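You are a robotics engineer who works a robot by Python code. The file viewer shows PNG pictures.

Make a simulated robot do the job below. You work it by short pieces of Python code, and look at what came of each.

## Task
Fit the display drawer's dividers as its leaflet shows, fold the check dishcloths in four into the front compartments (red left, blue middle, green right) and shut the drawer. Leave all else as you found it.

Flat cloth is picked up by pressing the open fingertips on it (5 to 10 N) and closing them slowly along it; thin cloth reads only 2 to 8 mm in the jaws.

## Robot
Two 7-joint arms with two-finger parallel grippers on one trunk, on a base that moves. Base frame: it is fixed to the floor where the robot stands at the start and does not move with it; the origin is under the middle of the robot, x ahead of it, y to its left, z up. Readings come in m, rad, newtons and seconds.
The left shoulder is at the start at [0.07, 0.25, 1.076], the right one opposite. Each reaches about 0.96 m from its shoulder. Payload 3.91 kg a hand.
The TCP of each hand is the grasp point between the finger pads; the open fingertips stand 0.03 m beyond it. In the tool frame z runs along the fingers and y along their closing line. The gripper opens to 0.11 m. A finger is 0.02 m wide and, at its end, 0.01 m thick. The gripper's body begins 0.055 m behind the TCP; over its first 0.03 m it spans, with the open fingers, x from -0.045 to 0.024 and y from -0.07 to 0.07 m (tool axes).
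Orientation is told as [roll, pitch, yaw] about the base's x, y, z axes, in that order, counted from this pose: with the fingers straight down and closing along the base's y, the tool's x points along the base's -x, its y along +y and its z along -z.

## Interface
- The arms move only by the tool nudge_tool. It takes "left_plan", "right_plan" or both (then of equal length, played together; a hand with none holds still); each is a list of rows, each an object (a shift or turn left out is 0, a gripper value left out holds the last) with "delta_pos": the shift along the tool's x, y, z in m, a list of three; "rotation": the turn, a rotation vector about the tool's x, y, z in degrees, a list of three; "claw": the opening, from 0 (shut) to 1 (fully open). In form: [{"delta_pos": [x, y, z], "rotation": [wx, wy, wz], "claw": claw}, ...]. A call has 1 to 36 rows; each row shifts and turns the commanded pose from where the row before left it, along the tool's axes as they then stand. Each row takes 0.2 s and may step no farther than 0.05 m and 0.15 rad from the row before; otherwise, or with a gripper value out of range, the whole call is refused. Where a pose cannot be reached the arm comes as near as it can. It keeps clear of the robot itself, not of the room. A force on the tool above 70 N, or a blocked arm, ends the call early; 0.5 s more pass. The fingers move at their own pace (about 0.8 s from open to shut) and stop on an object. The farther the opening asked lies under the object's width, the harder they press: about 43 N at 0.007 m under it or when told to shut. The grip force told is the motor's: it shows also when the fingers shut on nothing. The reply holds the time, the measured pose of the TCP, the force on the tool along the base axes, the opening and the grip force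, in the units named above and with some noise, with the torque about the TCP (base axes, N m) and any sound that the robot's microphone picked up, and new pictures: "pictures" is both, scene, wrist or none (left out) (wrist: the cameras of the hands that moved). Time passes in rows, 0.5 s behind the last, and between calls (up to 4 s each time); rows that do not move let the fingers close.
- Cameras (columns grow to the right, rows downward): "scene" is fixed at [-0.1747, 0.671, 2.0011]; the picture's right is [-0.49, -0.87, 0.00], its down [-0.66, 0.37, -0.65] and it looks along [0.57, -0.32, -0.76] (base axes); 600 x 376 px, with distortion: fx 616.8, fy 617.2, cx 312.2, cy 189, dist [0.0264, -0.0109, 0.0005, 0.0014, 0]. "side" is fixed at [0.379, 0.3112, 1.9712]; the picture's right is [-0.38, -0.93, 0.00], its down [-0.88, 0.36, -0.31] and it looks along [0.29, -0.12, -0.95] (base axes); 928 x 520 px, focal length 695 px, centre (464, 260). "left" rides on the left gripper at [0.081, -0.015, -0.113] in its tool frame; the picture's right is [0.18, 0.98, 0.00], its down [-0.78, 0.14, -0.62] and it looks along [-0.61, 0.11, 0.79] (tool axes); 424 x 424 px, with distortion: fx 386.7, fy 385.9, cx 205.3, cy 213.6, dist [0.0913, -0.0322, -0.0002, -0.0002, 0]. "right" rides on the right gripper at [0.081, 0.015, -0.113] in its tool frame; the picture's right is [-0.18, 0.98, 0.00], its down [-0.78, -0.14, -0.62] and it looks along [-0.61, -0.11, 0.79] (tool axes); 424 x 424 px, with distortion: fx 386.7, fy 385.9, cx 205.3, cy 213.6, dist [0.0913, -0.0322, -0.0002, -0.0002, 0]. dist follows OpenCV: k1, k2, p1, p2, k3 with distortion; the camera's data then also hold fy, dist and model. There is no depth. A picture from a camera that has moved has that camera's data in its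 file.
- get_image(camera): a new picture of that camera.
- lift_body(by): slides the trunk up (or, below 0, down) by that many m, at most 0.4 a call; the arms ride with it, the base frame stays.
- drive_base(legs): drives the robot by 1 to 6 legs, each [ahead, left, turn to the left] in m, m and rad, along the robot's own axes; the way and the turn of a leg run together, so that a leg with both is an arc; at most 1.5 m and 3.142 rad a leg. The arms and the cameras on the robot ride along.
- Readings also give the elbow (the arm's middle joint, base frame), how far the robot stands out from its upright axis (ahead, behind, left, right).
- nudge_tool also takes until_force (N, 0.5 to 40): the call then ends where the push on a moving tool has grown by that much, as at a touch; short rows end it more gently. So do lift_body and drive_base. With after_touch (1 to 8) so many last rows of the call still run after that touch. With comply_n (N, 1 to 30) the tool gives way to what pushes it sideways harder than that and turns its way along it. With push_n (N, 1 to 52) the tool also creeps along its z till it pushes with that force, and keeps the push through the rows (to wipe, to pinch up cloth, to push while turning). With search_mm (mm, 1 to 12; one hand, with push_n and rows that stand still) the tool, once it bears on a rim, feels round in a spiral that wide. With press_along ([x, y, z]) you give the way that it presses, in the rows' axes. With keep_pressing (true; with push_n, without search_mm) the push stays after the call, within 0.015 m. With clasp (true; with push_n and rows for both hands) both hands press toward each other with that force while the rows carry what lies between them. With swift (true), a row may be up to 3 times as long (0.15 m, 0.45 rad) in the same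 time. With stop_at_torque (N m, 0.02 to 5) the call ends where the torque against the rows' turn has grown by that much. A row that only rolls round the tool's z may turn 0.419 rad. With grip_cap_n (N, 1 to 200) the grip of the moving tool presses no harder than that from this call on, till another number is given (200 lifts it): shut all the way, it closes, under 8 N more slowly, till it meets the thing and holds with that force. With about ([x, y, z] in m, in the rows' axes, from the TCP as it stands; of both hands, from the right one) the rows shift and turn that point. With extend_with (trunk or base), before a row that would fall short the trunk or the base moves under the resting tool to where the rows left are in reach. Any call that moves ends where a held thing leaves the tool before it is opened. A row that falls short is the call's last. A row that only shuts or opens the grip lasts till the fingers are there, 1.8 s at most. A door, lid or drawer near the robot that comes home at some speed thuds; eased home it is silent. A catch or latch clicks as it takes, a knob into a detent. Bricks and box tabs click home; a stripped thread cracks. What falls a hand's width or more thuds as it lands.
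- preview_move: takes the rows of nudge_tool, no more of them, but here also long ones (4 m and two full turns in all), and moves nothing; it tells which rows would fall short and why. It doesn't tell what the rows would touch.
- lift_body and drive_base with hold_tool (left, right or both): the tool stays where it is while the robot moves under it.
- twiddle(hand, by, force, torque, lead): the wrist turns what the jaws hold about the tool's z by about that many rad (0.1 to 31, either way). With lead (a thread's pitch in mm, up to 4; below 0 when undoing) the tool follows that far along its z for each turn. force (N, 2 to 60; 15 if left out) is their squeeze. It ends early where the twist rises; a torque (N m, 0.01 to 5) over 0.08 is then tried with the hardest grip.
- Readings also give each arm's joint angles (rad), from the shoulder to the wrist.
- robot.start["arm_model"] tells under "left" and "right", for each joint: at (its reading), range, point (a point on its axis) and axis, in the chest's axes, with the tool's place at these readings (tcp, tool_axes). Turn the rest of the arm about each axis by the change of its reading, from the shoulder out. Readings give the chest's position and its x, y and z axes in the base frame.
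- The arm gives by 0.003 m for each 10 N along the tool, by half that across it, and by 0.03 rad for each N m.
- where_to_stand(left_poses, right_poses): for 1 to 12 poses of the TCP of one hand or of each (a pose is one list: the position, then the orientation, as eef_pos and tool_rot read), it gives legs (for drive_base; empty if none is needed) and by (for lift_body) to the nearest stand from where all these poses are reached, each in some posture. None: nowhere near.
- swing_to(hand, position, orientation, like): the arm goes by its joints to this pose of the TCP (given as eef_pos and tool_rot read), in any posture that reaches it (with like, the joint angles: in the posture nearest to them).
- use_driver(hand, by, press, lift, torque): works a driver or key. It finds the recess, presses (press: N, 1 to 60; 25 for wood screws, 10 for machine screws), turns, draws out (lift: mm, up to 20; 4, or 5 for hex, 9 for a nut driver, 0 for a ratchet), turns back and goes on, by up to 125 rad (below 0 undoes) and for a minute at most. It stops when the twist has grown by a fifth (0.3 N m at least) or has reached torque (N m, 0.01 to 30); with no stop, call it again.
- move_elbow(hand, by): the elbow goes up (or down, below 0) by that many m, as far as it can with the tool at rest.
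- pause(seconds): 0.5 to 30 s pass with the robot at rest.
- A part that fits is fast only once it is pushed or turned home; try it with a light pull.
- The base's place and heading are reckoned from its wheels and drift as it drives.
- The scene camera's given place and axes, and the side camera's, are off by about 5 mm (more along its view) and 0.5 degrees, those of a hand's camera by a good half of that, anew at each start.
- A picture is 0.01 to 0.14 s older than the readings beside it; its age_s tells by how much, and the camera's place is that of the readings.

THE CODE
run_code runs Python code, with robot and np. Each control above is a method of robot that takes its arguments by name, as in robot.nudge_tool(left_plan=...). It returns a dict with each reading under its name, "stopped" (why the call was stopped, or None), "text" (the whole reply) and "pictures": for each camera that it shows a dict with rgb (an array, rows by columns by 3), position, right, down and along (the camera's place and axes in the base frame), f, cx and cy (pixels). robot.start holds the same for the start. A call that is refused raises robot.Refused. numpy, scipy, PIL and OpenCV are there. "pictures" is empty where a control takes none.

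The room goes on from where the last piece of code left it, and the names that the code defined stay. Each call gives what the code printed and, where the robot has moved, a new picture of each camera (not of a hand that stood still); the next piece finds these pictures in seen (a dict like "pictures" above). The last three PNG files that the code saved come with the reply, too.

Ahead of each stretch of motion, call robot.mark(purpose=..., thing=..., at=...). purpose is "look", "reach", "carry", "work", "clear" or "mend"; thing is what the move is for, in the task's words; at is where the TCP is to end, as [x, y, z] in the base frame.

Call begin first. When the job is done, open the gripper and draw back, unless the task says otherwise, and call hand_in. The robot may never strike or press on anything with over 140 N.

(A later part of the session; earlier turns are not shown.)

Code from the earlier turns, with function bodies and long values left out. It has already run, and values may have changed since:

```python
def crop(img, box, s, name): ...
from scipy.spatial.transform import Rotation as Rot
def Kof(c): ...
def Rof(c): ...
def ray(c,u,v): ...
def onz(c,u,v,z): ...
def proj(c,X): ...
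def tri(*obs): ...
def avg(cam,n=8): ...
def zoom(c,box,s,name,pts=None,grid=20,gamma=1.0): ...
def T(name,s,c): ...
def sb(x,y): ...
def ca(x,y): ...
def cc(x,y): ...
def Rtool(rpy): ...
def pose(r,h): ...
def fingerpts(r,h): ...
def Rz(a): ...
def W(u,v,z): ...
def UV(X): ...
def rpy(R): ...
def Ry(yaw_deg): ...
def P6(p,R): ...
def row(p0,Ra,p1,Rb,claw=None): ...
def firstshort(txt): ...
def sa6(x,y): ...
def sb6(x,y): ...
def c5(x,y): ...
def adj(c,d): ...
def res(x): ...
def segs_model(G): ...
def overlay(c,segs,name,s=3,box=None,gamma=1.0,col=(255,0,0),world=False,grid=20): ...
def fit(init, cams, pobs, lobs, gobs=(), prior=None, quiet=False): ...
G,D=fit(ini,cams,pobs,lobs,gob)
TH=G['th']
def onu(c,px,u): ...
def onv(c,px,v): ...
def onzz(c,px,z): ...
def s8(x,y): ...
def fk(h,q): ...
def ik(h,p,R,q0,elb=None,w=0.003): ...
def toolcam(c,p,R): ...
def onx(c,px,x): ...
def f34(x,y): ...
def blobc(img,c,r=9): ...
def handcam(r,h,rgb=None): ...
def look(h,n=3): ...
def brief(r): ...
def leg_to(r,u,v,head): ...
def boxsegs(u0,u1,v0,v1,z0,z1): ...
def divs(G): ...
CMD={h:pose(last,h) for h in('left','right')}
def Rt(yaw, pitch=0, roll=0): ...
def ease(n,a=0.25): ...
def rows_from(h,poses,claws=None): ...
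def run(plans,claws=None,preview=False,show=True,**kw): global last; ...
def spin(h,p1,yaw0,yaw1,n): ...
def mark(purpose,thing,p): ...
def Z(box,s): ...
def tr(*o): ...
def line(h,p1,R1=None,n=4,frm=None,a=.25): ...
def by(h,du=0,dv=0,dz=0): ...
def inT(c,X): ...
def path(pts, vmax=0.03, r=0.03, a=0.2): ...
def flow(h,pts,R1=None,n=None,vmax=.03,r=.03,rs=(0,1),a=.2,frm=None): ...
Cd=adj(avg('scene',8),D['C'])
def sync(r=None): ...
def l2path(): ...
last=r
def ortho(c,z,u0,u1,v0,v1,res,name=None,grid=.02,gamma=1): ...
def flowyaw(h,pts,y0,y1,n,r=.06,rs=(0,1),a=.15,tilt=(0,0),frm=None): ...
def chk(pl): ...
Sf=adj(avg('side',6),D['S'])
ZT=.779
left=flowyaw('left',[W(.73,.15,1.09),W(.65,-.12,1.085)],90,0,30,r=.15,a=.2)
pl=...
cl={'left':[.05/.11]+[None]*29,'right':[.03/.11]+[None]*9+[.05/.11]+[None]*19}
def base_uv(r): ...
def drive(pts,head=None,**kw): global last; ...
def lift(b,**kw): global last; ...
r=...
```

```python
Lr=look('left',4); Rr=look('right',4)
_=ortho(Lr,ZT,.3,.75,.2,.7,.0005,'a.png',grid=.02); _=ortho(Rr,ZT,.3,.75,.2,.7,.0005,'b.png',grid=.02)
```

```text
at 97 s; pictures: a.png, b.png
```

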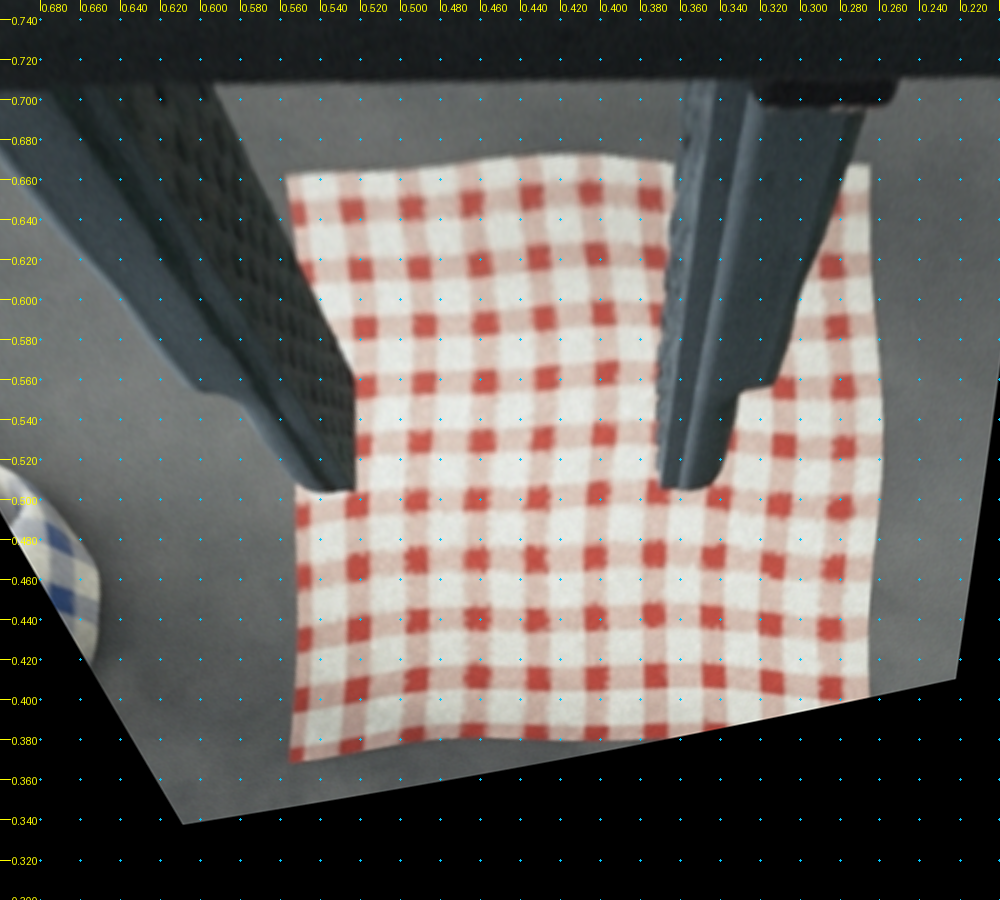

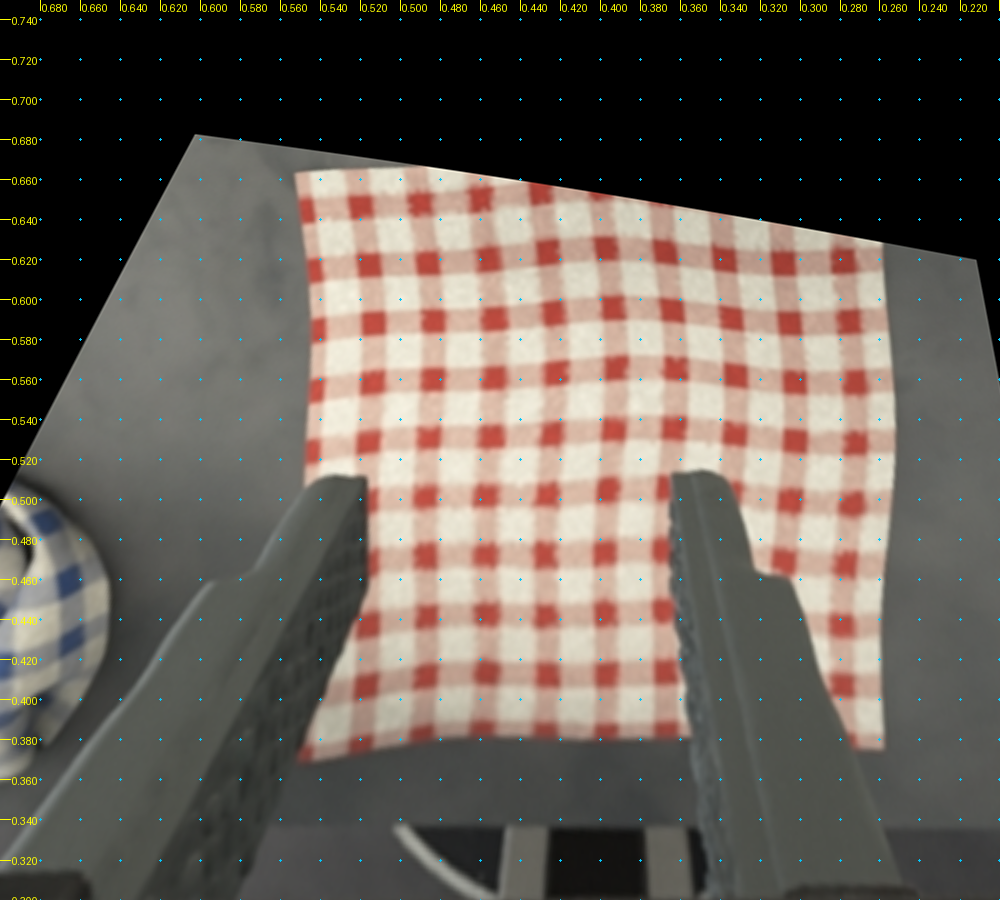

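```python
tg={'left':W(.396,.410,.818),'right':W(.659,.406,.818)}; RG={'left':Rt(0),'right':Rt(-180)}
mark('reach','red dishcloth',tg['left'])
r=lift(-.13)
pl={h:line(h,tg[h],RG[h],n=7) for h in tg}
r=run(pl)
def still(h,n): return [CMD[h]]*n
mark('work','red dishcloth',tg['left']-[0,0,.009])
sync()
r=run({h:still(h,5) for h in tg},push_n=7)
```

```text
t 99.6 stopped None
left uvz [0.3801 0.4139 0.9552] rpy [-0.11  0.    0.4 ] F [ 0.3 -0.2  0.5] T [0.03 0.02 0.  ] w 0.0501 g 0.0 q [ 1.3   0.33 -1.51  2.24  1.34 -1.71  1.89]
right uvz [0.6429 0.4144 0.957 ] rpy [   0.      0.29 -179.39] F [ 0.4 -0.1 -0.3] T [0.02 0.05 0.01] w 0.0504 g 0.0 q [ 1.46  0.26 -1.56  1.47 -1.68  1.54  1.21]
chest [-0.0834, 0.3998, 1.2034]
t 102.2 stopped None
left uvz [0.3967 0.4102 0.8173] rpy [-0.11  0.17 -0.23] F [ 0.5 -0.   0.5] T [-0.    0.06  0.  ] w 0.0501 g 0.1 q [ 1.13  0.35 -1.7   2.07  1.07 -1.53  1.75]
right uvz [0.659  0.407  0.8169] rpy [   0.11    0.11 -179.91] F [-0.1 -0.2  0.1] T [ 0.02 -0.01  0.  ] w 0.0504 g 0.1 q [ 1.29  0.22 -1.65  1.3  -1.81  1.36  1.12]
{"left joints allow a turn about the tool's z of": [5.061, -1.571], "right joints allow a turn about the tool's z of": [1.92, -4.014]}
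t 103.4 stopped None
left uvz [0.3967 0.4103 0.8099] rpy [ 0.11  0.17 -0.11] F [-0.1  1.4  8.9] T [0.14 0.06 0.  ] w 0.0502 g 0.4 q [ 1.12  0.35 -1.71  2.05  1.05 -1.52  1.74]
right uvz [0.6596 0.4073 0.8121] rpy [   0.17    0.17 -179.91] F [ 0.6 -1.8  6.6] T [-0.01  0.03  0.  ] w 0.0504 g 0.1 q [ 1.28  0.22 -1.66  1.29 -1.81  1.36  1.11]
{"left joints allow a turn about the tool's z of": [5.061, -1.745], "right joints allow a turn about the tool's z of": [1.92, -4.014]}
at 103 s; pictures: scene, right, left, side
```

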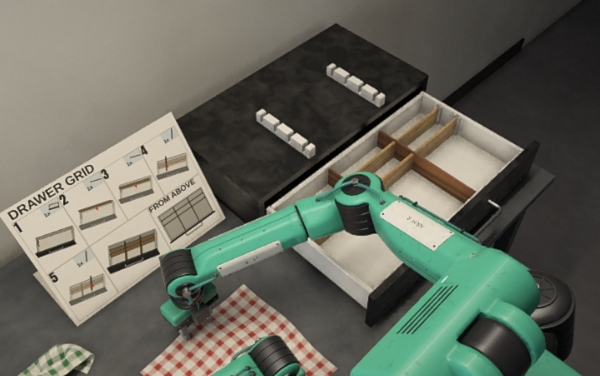

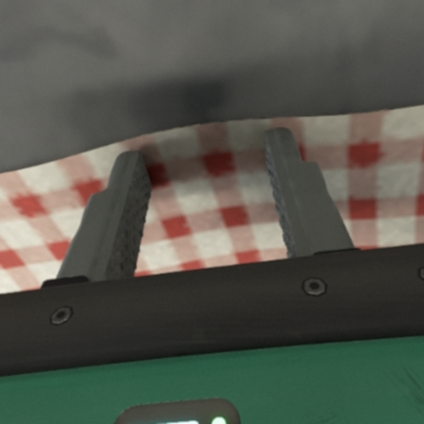

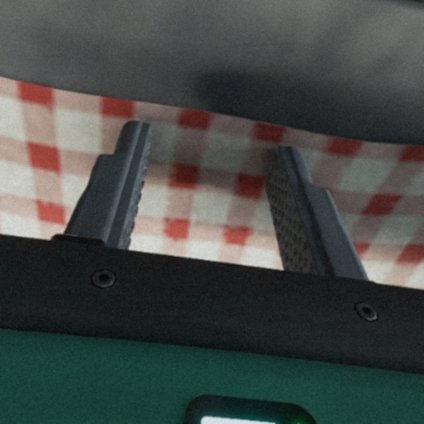

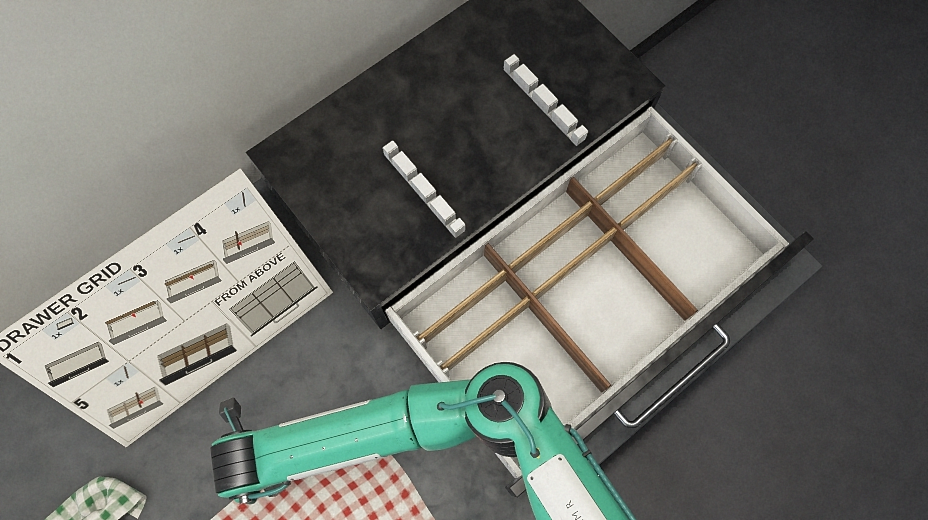

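```python
cl={h:list(np.linspace(.05/.11,0,9)[1:])+[0] for h in tg}
r=run({h:still(h,9) for h in tg},cl,push_n=7)
```

```text
t 107.1 stopped None
left uvz [0.3967 0.41   0.8099] rpy [ 0.11  0.11 -0.11] F [0.2 1.1 6.7] T [0.05 0.06 0.01] w 0.0022 g 37.5 q [ 1.11  0.35 -1.71  2.05  1.05 -1.52  1.74]
right uvz [0.6596 0.4078 0.8121] rpy [  0.    -0.23 179.98] F [-0.9 -1.1  8.6] T [-0.04  0.04  0.  ] w 0.0022 g 42.7 q [ 1.28  0.22 -1.65  1.28 -1.8   1.36  1.11]
{"left joints allow a turn about the tool's z of": [5.061, -1.745], "right joints allow a turn about the tool's z of": [1.92, -4.014]}
at 107 s; pictures: scene, right, left, side
```

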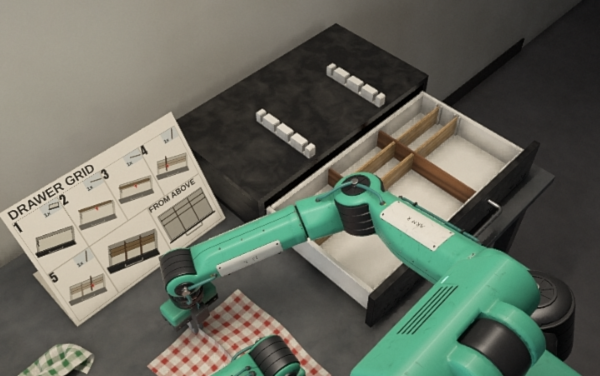

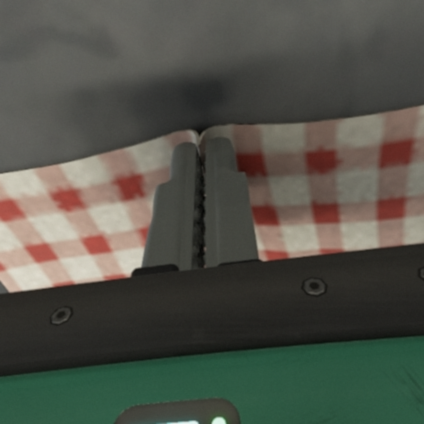

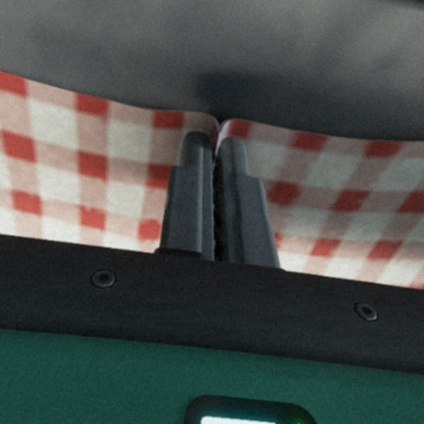

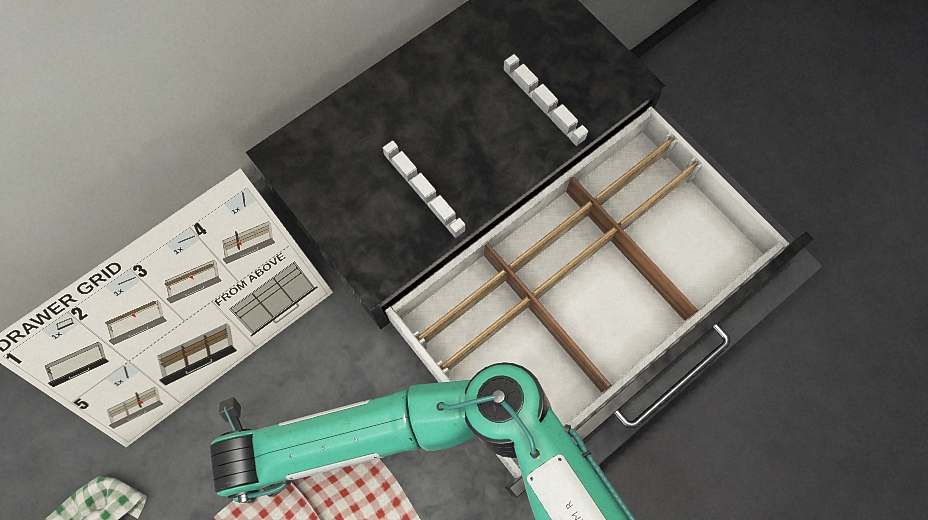

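```python
sync()
pl={h:flow(h,[by(h,0,0,.10),by(h,.04,.04,.14)],n=10,r=.05) for h in tg}
mark('work','red dishcloth',pl['left'][-1][0])
r=run(pl)
zoom(adj(avg('scene',3),D['C']),(100,220,400,376),4,'a.png',grid=0)
```

```text
t 109.9 stopped None
left uvz [0.4368 0.4508 0.9467] rpy [0.11 0.17 0.  ] F [ 0.5 -0.1  0.3] T [0.04 0.03 0.01] w 0.0022 g 38.7 q [ 1.31  0.46 -1.49  2.16  1.35 -1.67  1.68]
right uvz [0.6985 0.447  0.9483] rpy [  0.06   0.23 179.98] F [ 0.1 -0.1 -0.3] T [-0.    0.03  0.01] w 0.0022 g 43.3 q [ 1.46  0.12 -1.55  1.18 -1.68  1.53  1.07]
{"left joints allow a turn about the tool's z of": [4.712, -1.396], "right joints allow a turn about the tool's z of": [1.92, -4.014]}
at 111 s; pictures: scene, right, left, side, a.png
```

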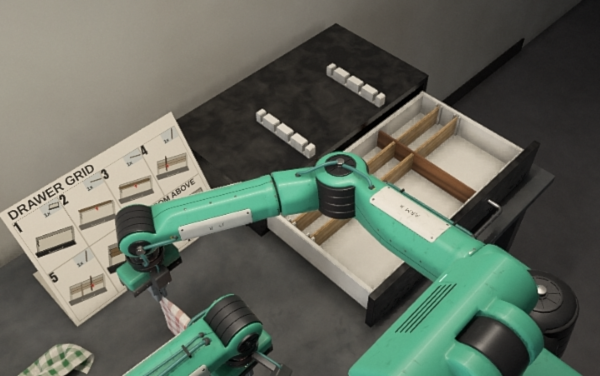

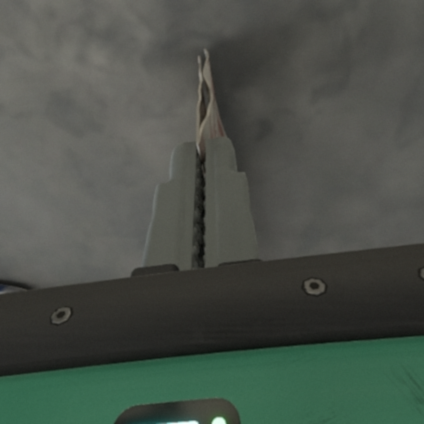

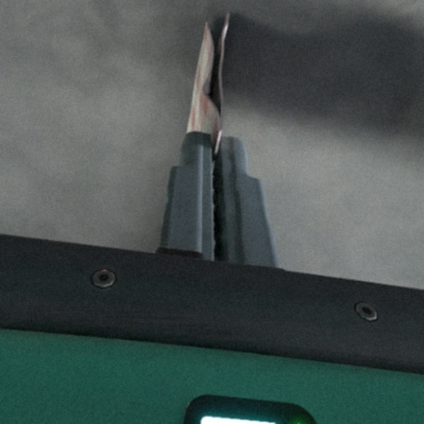

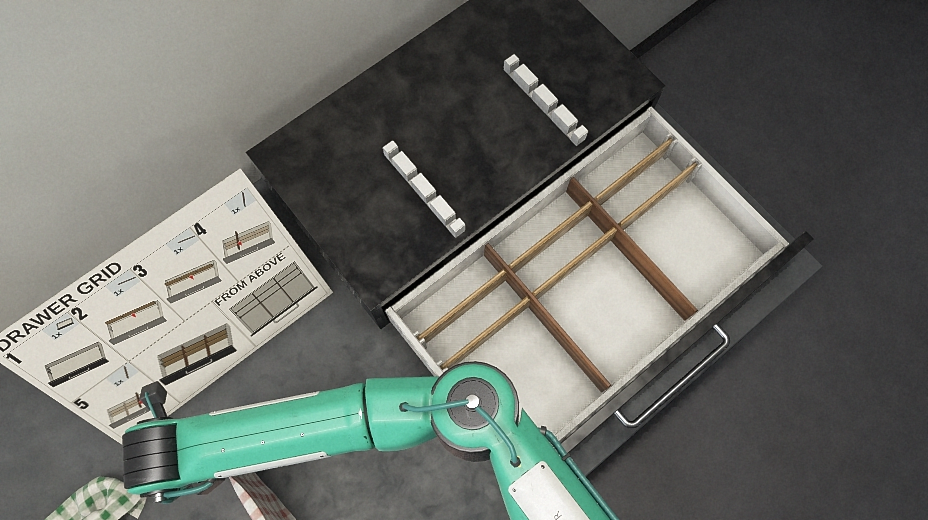

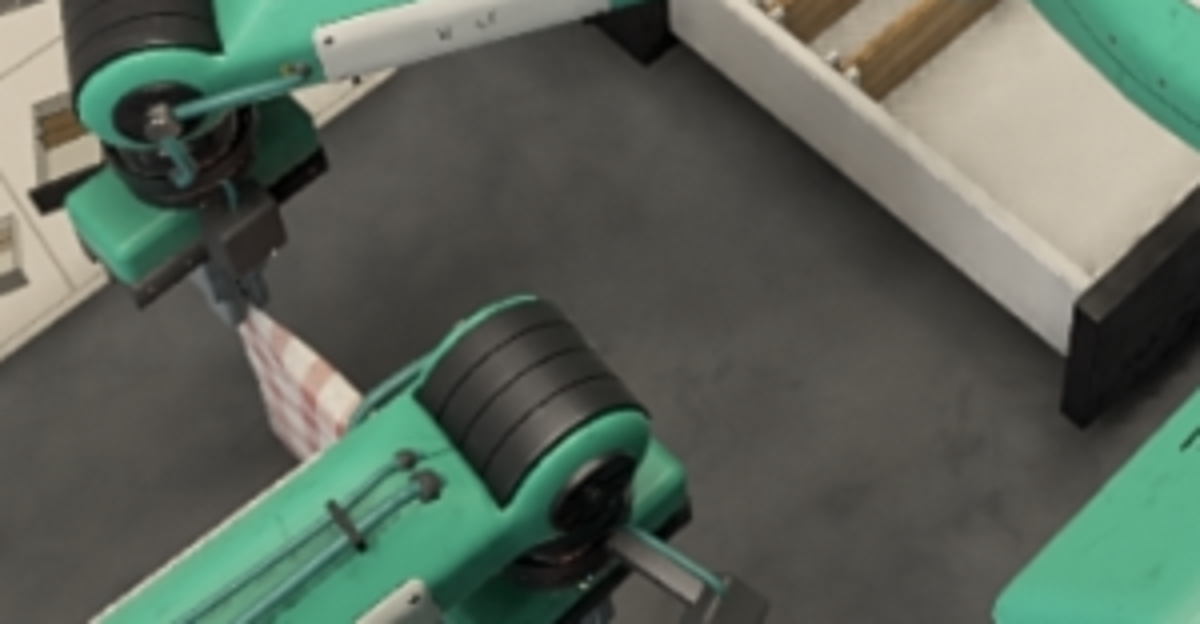

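```python
def tiltR(R,d,deg):
    # lean so that the wrist leads along horizontal direction d (table frame), fingers trailing
    d=W(d[0],d[1],0); d/=np.linalg.norm(d); ax=np.cross([0,0,1.],d)
    return Rot.from_rotvec(ax*np.radians(deg)).as_matrix()@R
def tip(h): p,R=CMD[h]; return p+.03*R[:,2]
def laydown(h,d,dist,zend,deg,n=12,a=.15,R=None):
    t0=tip(h); Ra=CMD[h][1] if R is None else R; out=[]; dd=W(d[0],d[1],0)/np.hypot(*d)
    for s in ease(n,a):
        Rn=tiltR(Ra,d,deg*min(1,s*1.3)); t=t0+dd*dist*s; t[2]=t0[2]+(zend-t0[2])*s
        out.append((t-.03*Rn[:,2],Rn))
    return out
ZH={'left':.7795,'right':.7815}
sync()
pl={h:laydown(h,(0,-1),.16,ZH[h]+.011,20) for h in tg}
chk(pl); rr=run(pl,preview=True)
if 'every row' in rr['text']:
    mark('work','red dishcloth',pl['left'][-1][0]); r=run(pl)
```

```text
left 12 max step 0.0212 2.54 (8.59)
right 12 max step 0.0212 2.54 (8.59)
every row is in reach
t 114.2 stopped None
left uvz [0.4368 0.2793 0.8191] rpy [19.71  0.    0.06] F [0.5 0.3 0.2] T [-0.08  0.04  0.03] w 0.0022 g 38.2 q [ 1.24 -0.15 -1.79  1.51  1.3  -1.74  1.73]
right uvz [0.6987 0.2764 0.8201] rpy [ -20.      0.   -179.91] F [ 0.1  0.2 -0.4] T [-0.05  0.04  0.01] w 0.0022 g 43.5 q [ 1.17  0.55 -1.45  1.34 -1.62  1.17  0.72]
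{"left joints allow a turn about the tool's z of": [4.712, -1.396], "right joints allow a turn about the tool's z of": [2.269, -3.665]}
at 114 s; pictures: scene, right, left, side
```

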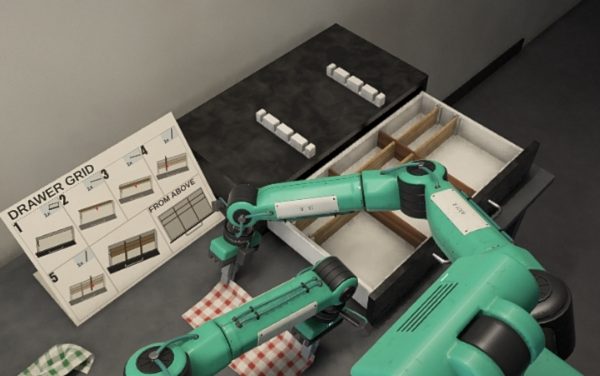

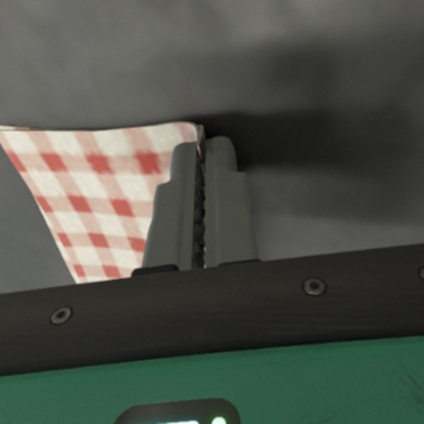

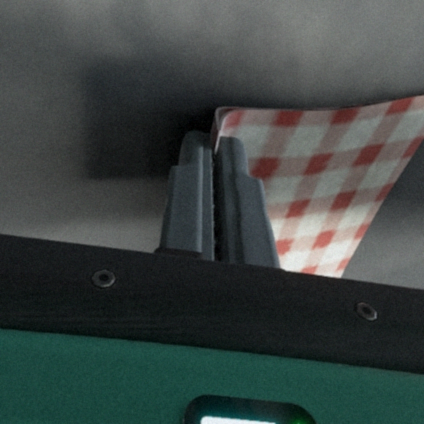

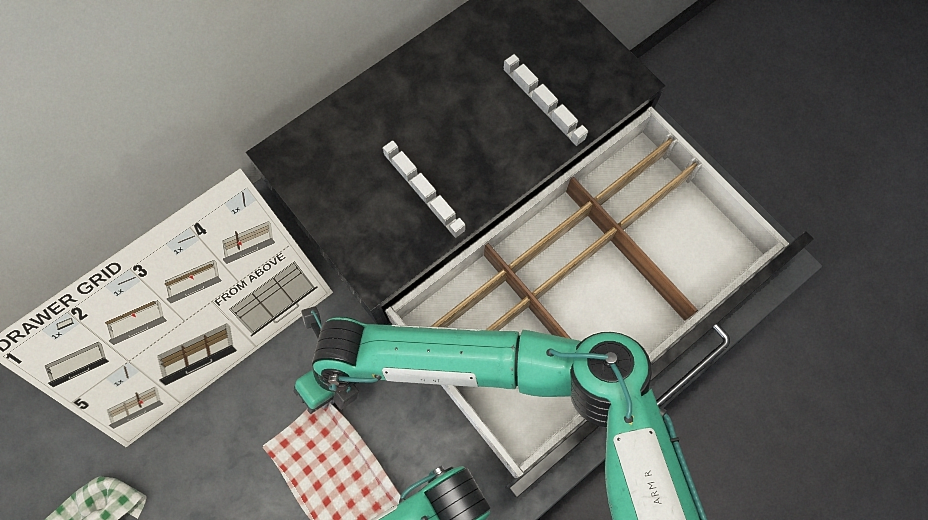

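```python
def release(h,d,fw=.014):
    p,R=CMD[h]; dd=W(d[0],d[1],0)/np.hypot(*d)
    return [(p,R),(p+dd*fw*.5+[0,0,.003],R),(p+dd*fw+[0,0,.008],R)]
sync()
def plan2(gap,lean,z=.90,uc=.567,vc=.335):
    pl={}
    for h,s,y0,y1 in(('left',1,0,-90),('right',-1,-180,-270)):
        a=release(h,(0,-1)); p=a[-1][0]; u=UV(p)
        mid=W(u[0],u[1]+(.10 if s>0 else -.02),.92)
        pl[h]=a+flowyaw(h,[p+[0,0,.06],mid,W(uc,vc+s*gap/2,z)],y0,y1,18,r=.05,rs=(.15,.95),frm=a[-1])
        pl[h]=pl[h][:3]+[(q,tiltR(R,(0,s),lean*(i+1)/18)) for i,(q,R) in enumerate(pl[h][3:])]
    return pl
for gap,lean in((.115,0),(.115,5),(.115,10),(.125,0)):
    pl=plan2(gap,lean); print(gap,lean); run({h:pl[h]+line(h,pl[h][-1][0]-[0,0,.09],n=3,frm=pl[h][-1]) for h in pl},{h:[.03/.11]+[None]*23 for h in pl},preview=True)
```

```text
0.115 0
every row is in reach
0.115 5
every row is in reach
0.115 10
every row is in reach
0.125 0
every row is in reach
at 114 s; pictures: scene, side
```

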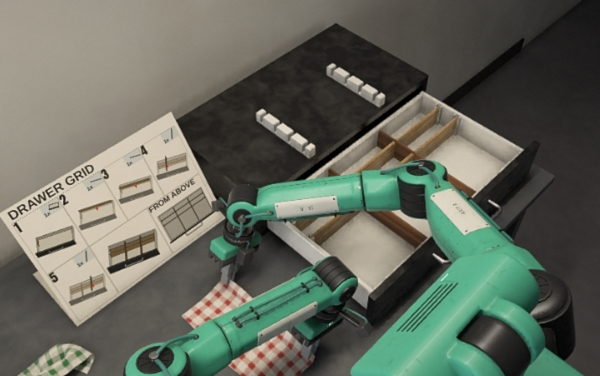

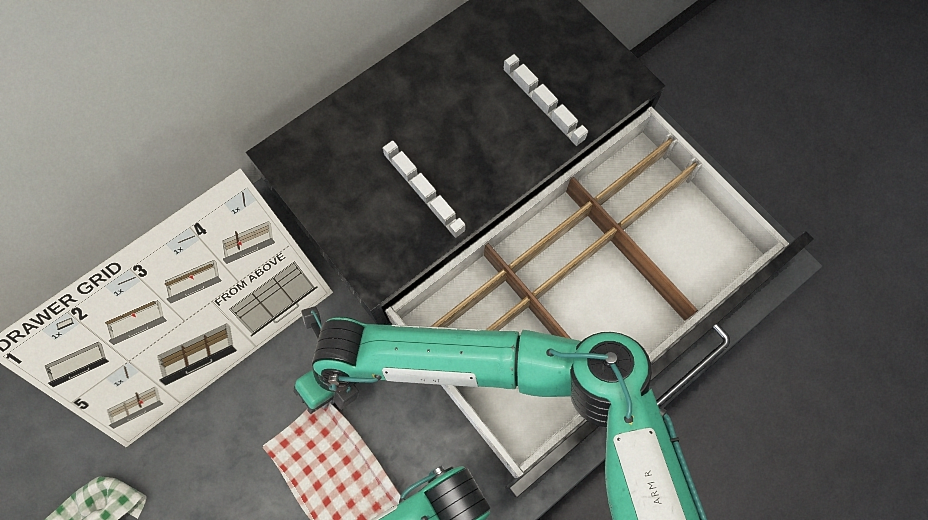

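```python
for gap,lean in((.11,0),(.10,0),(.09,0),(.06,0)):
    pl=plan2(gap,lean); print(gap,lean); run({h:pl[h]+line(h,pl[h][-1][0]-[0,0,.09],n=3,frm=pl[h][-1]) for h in pl},{h:[.03/.11]+[None]*23 for h in pl},preview=True)
Sx=adj(avg('side',3),D['S']); _=ortho(Sx,ZT+.002,.4,.78,.18,.52,.0004,'a.png',grid=.02)
```

```text
0.11 0
every row is in reach
0.1 0
every row is in reach
0.09 0
every row is in reach
0.06 0
left hand would fall short: row 19 (row 19: the arm would meet the other arm; short by 0.009 m and 0.07 rad; another posture of the arm reaches the last pose; with extend_with the robot looks for a place from which the rows are in reach)
right hand would fall short: row 19 (row 19: the arm would meet the other arm; short by 0.008 m and 0.07 rad; another posture of the arm reaches the last pose; with extend_with the robot looks for a place from which the rows are in reach)
at 114 s; pictures: scene, side, a.png
```

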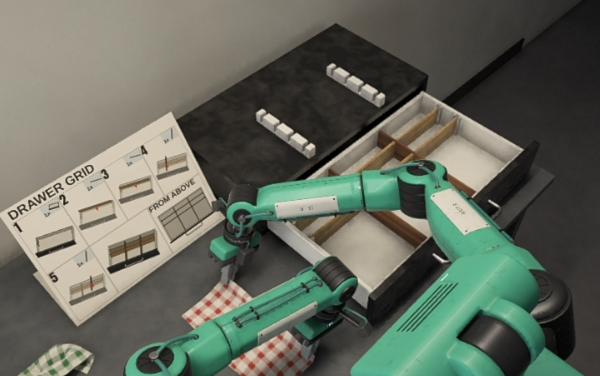

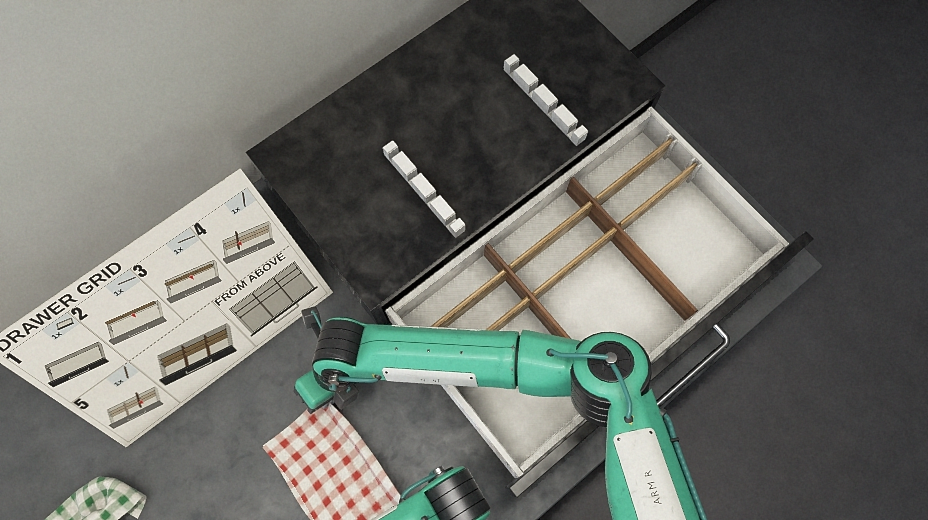

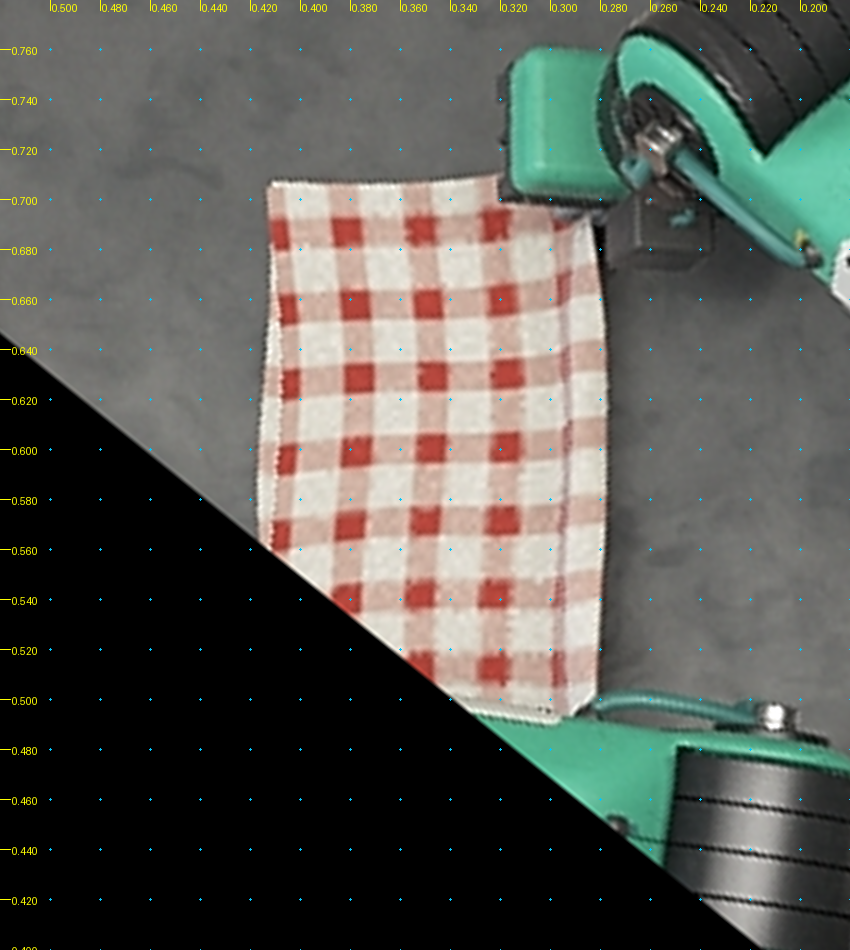

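```python
pl=plan2(.112,0,z=.89,uc=.565,vc=.34); chk(pl)
cl={h:[.03/.11]+[None]*7+[.055/.11]+[None]*12 for h in pl}
mark('reach','red dishcloth',pl['left'][-1][0])
r=run(pl,cl)
Lr=look('left',3); Rr=look('right',3)
_=ortho(Lr,ZT+.003,.38,.76,.22,.48,.0004,'a.png',grid=.02); _=ortho(Rr,ZT+.004,.38,.76,.22,.48,.0004,'b.png',grid=.02)
```

```text
left 21 max step 0.0176 7.45 (8.59)
right 21 max step 0.0149 7.46 (8.59)
t 119.1 stopped None
left uvz [0.565  0.3964 0.8912] rpy [  0.     0.23 -90.01] F [0.5 0.2 0.6] T [-0.03  0.05  0.  ] w 0.0554 g 0.1 q [ 1.48  0.28 -1.77  1.68  1.45 -1.36 -0.15]
right uvz [0.5648 0.2852 0.8902] rpy [-0.17  0.   89.67] F [ 0.2  0.2 -0.3] T [-0.02  0.02  0.01] w 0.0552 g 0.0 q [ 1.26  0.62 -1.5   1.87 -1.85  1.54  2.82]
{"left joints allow a turn about the tool's z of": [2.793, -2.443], "right joints allow a turn about the tool's z of": [0.175, -2.793]}
at 119 s; pictures: scene, right, left, side, a.png, b.png
```

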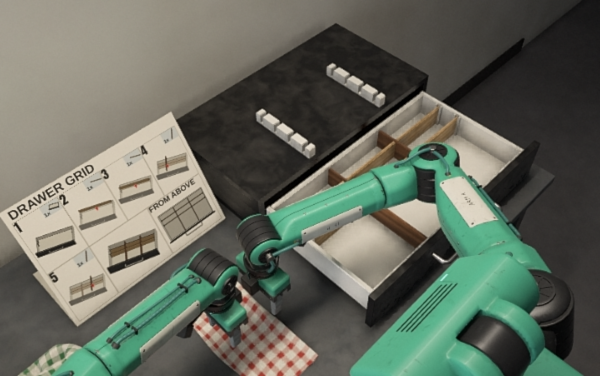

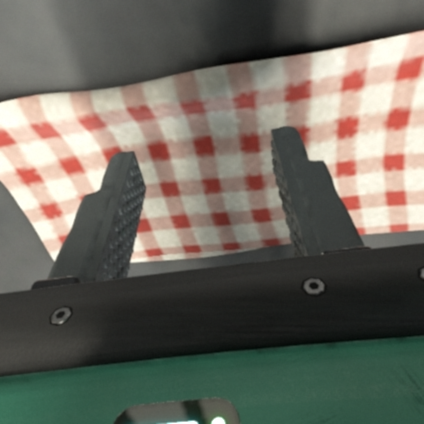

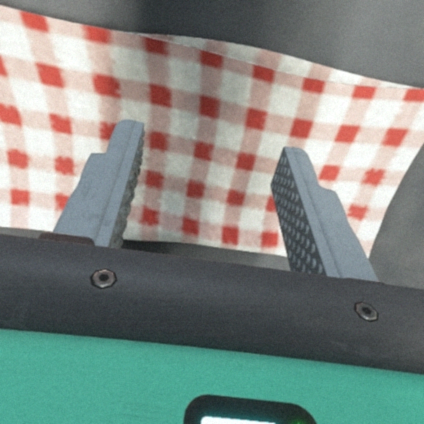

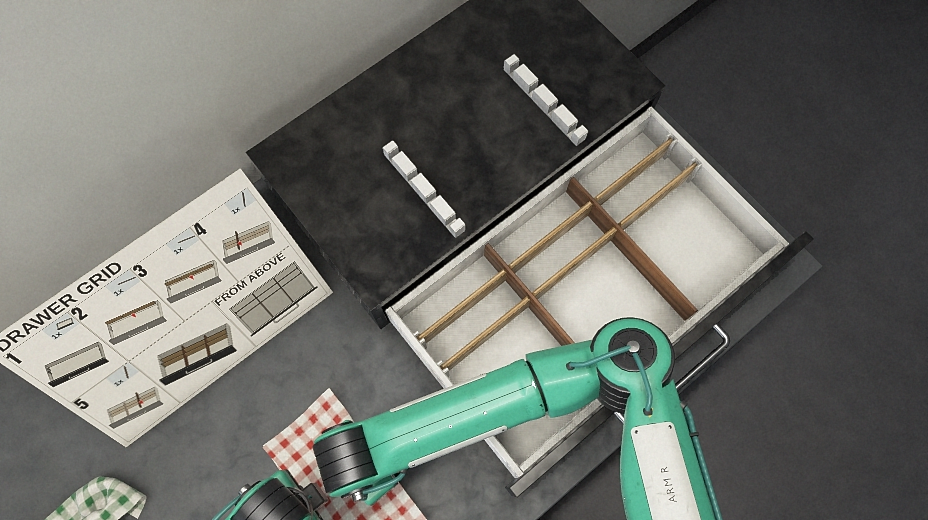

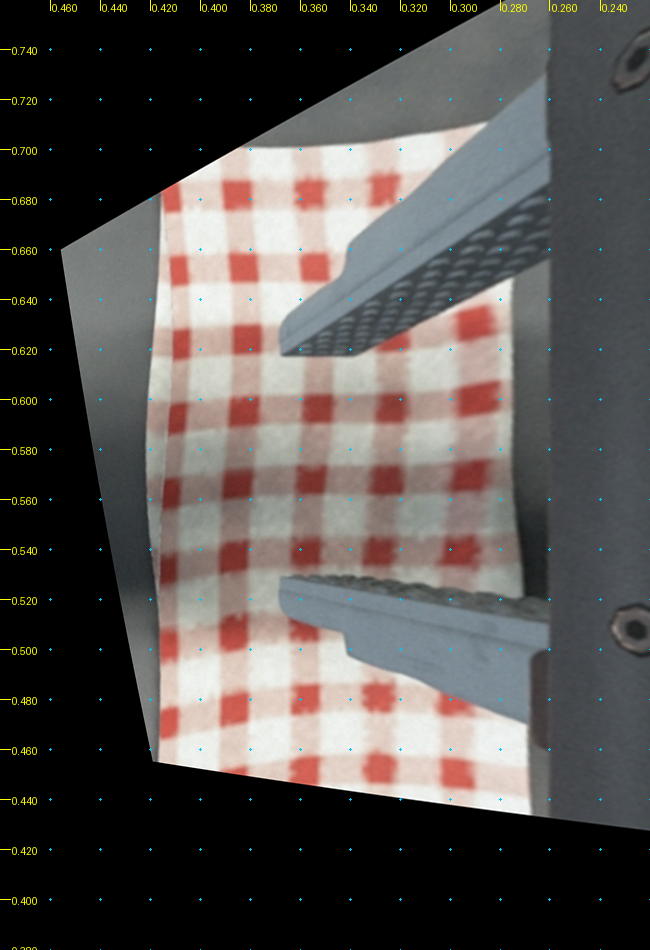

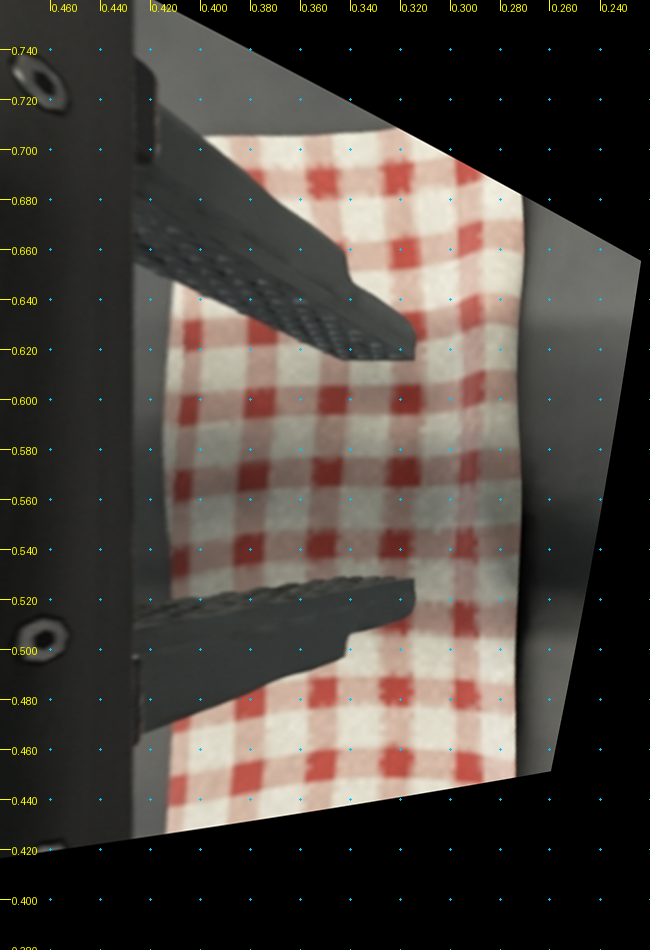

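```python
def pinch(tg,RG,w0,force=8,n=5,via=None,thing='dishcloth'):
    sync(); hs=list(tg)
    mark('reach',thing,tg[hs[0]])
    pl={h:line(h,tg[h],RG[h],n=n) if via is None else via[h] for h in hs}
    r=run(pl,show=False)
    if r['stopped']: brief(r); return r
    sync(); mark('work',thing,tg[hs[0]]-[0,0,.006])
    r=run({h:still(h,13) for h in hs},{h:[None]*4+list(np.linspace(w0/.11,0,9)[1:])+[0] for h in hs},push_n=force); return r
tg={'left':W(.556,.399,.8165),'right':W(.564,.287,.8185)}; RG={'left':Rt(-90),'right':Rt(90)}
r=pinch(tg,RG,.055,9,thing='red dishcloth')
```

```text
t 129.6 stopped None
left uvz [0.5554 0.3984 0.8104] rpy [  0.4   -0.11 -90.12] F [ 1.  -1.1  7.3] T [-0.03  0.01 -0.04] w 0.0034 g 39.2 q [ 1.35  0.26 -1.82  1.63  1.32 -1.28 -0.15]
right uvz [0.5634 0.2888 0.8123] rpy [-0.29 -0.23 90.3 ] F [-1.4  0.7 10.9] T [ 0.02 -0.01  0.01] w 0.005 g 8.5 q [ 1.15  0.59 -1.55  1.78 -1.97  1.43  2.78]
{"left joints allow a turn about the tool's z of": [2.618, -2.443], "right joints allow a turn about the tool's z of": [0.698, -2.793]}
at 130 s; pictures: scene, right, left, side
```

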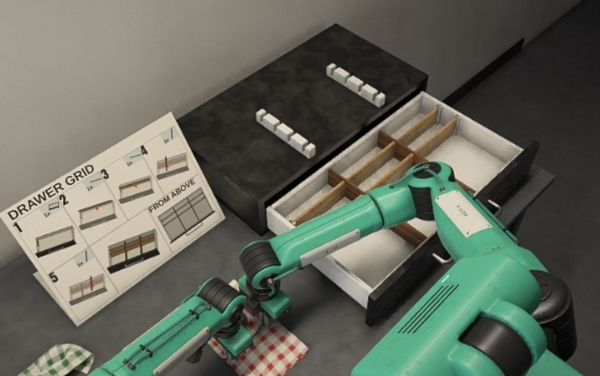

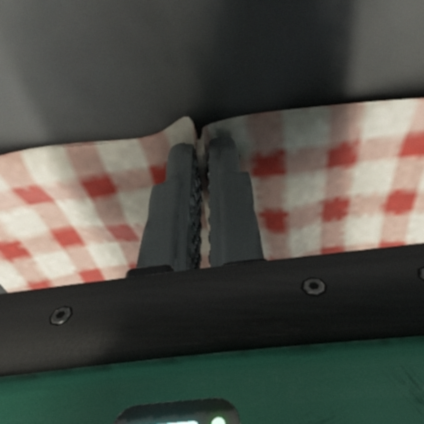

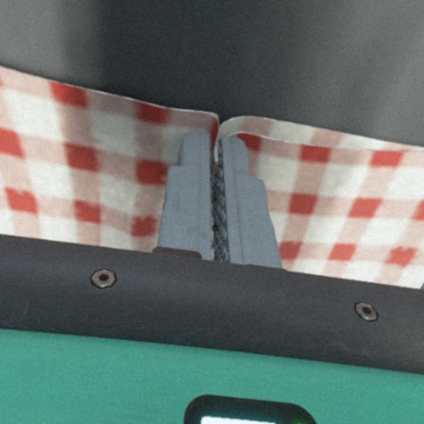

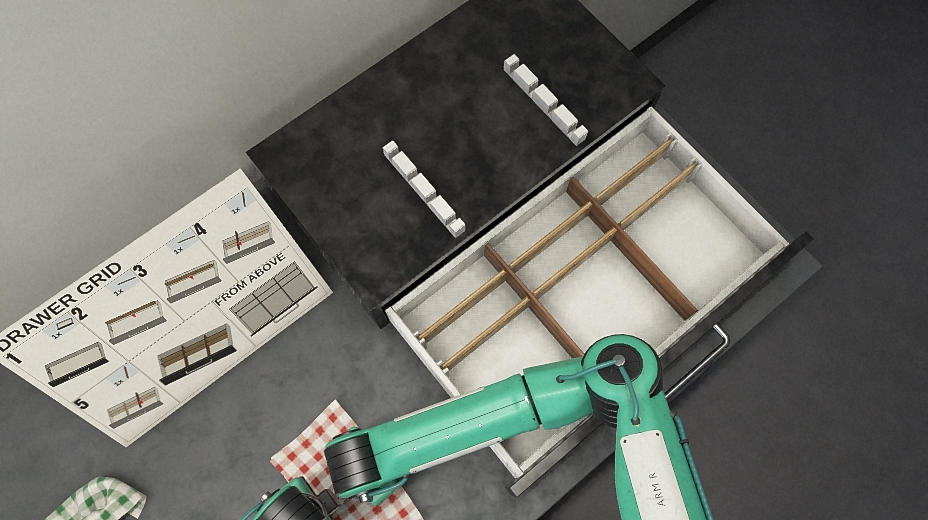

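```python
sync()
pl={'left':still('left',1)+line('left',by('left',.003,0,.245),Rt(-90),n=12),'right':still('right',1)+line('right',by('right',-.003,0,.245),Rt(90),n=12)}
rr=run(pl,preview=True)
mark('carry','red dishcloth',pl['left'][-1][0])
r=run(pl,{h:[0]*13 for h in pl})
zoom(adj(avg('scene',3),D['C']),(120,200,420,376),4,'a.png',grid=0)
```

```text
every row is in reach
t 132.8 stopped None
left uvz [0.5603 0.3982 1.0512] rpy [ -0.11   0.29 -90.01] F [ 0.2 -0.9  0.2] T [-0.04 -0.01 -0.02] w 0.0034 g 39.4 q [ 1.67  0.31 -1.58  1.74  1.66 -1.58 -0.14]
right uvz [0.5627 0.2879 1.0527] rpy [ 0.63  0.29 89.61] F [ 0.1  1.  -0.3] T [0.04 0.02 0.01] w 0.005 g 8.0 q [ 1.47  0.61 -1.33  1.91 -1.59  1.78  2.87]
{"left joints allow a turn about the tool's z of": [2.793, -2.443], "right joints allow a turn about the tool's z of": [0.175, -2.793]}
at 135 s; pictures: scene, right, left, side, a.png
```

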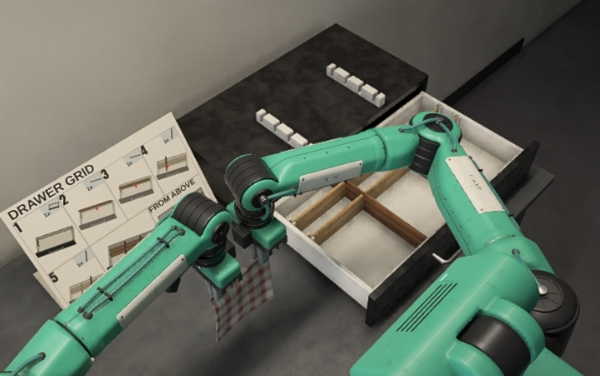

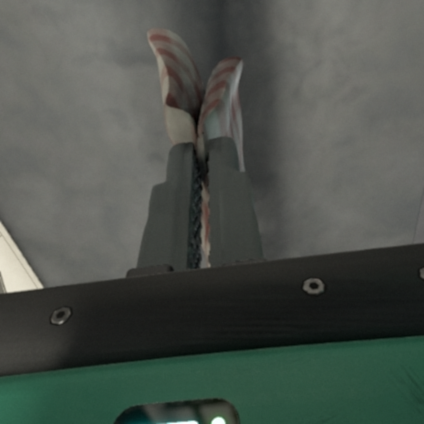

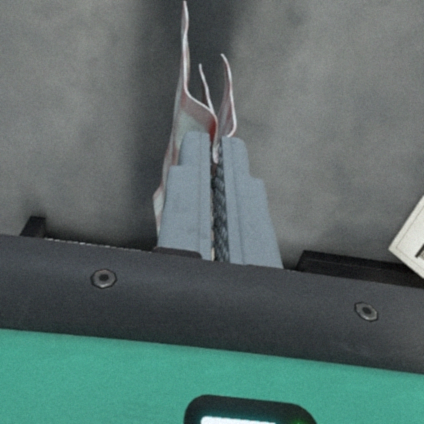

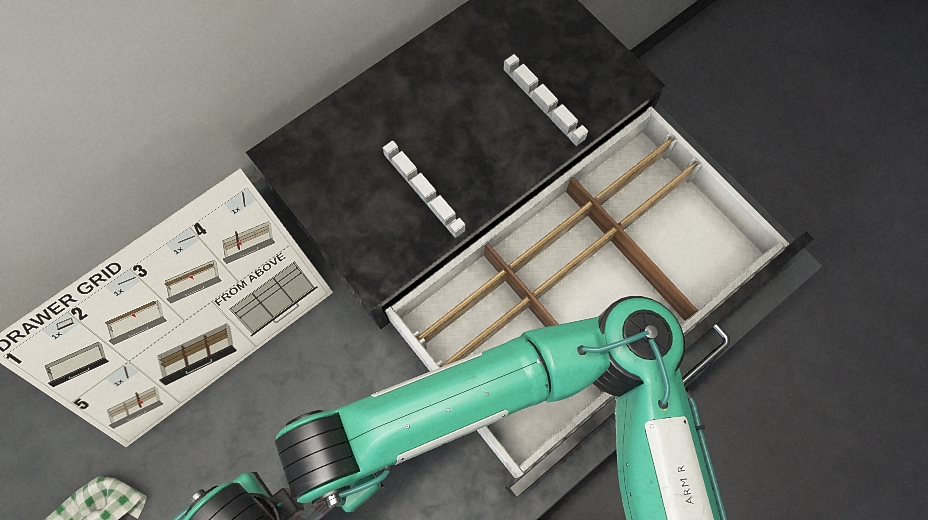

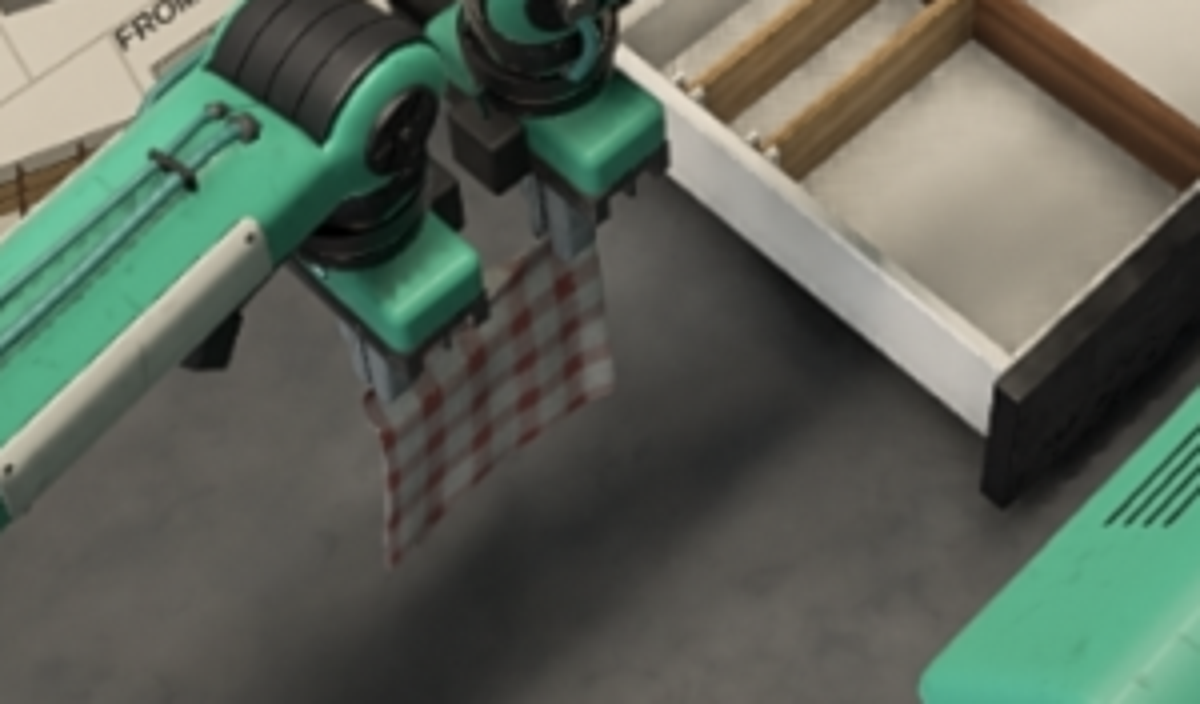

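```python
b=base_uv(last)
mark('carry','red dishcloth',W(.45,.07,1.05))
r=drive([(b[0]-.11,b[1]-.329)])
Lr=look('left',3); Rr=look('right',3); Sx=adj(avg('side',3),D['S'])
_=ortho(Lr,.872,.36,.66,-.16,.16,.0004,'a.png',grid=.02); _=ortho(Rr,.872,.36,.66,-.16,.16,.0004,'b.png',grid=.02)
```

```text
t 137.8 stopped None
left uvz [0.45   0.0661 1.05  ] rpy [ -0.23   0.11 -90.12] F [ 0.5 -0.8  0.2] T [-0.05  0.03 -0.03] w 0.0034 g 39.6 q [ 1.67  0.31 -1.58  1.74  1.66 -1.58 -0.14]
right uvz [ 0.4519 -0.0442  1.0524] rpy [ 0.57  0.4  89.5 ] F [-0.   0.9 -0.4] T [ 0.04 -0.    0.  ] w 0.005 g 7.4 q [ 1.47  0.61 -1.33  1.91 -1.59  1.78  2.87]
base [-0.0811  0.0741] 0.1734723054441967
at 140 s; pictures: scene, right, left, side, a.png, b.png
```

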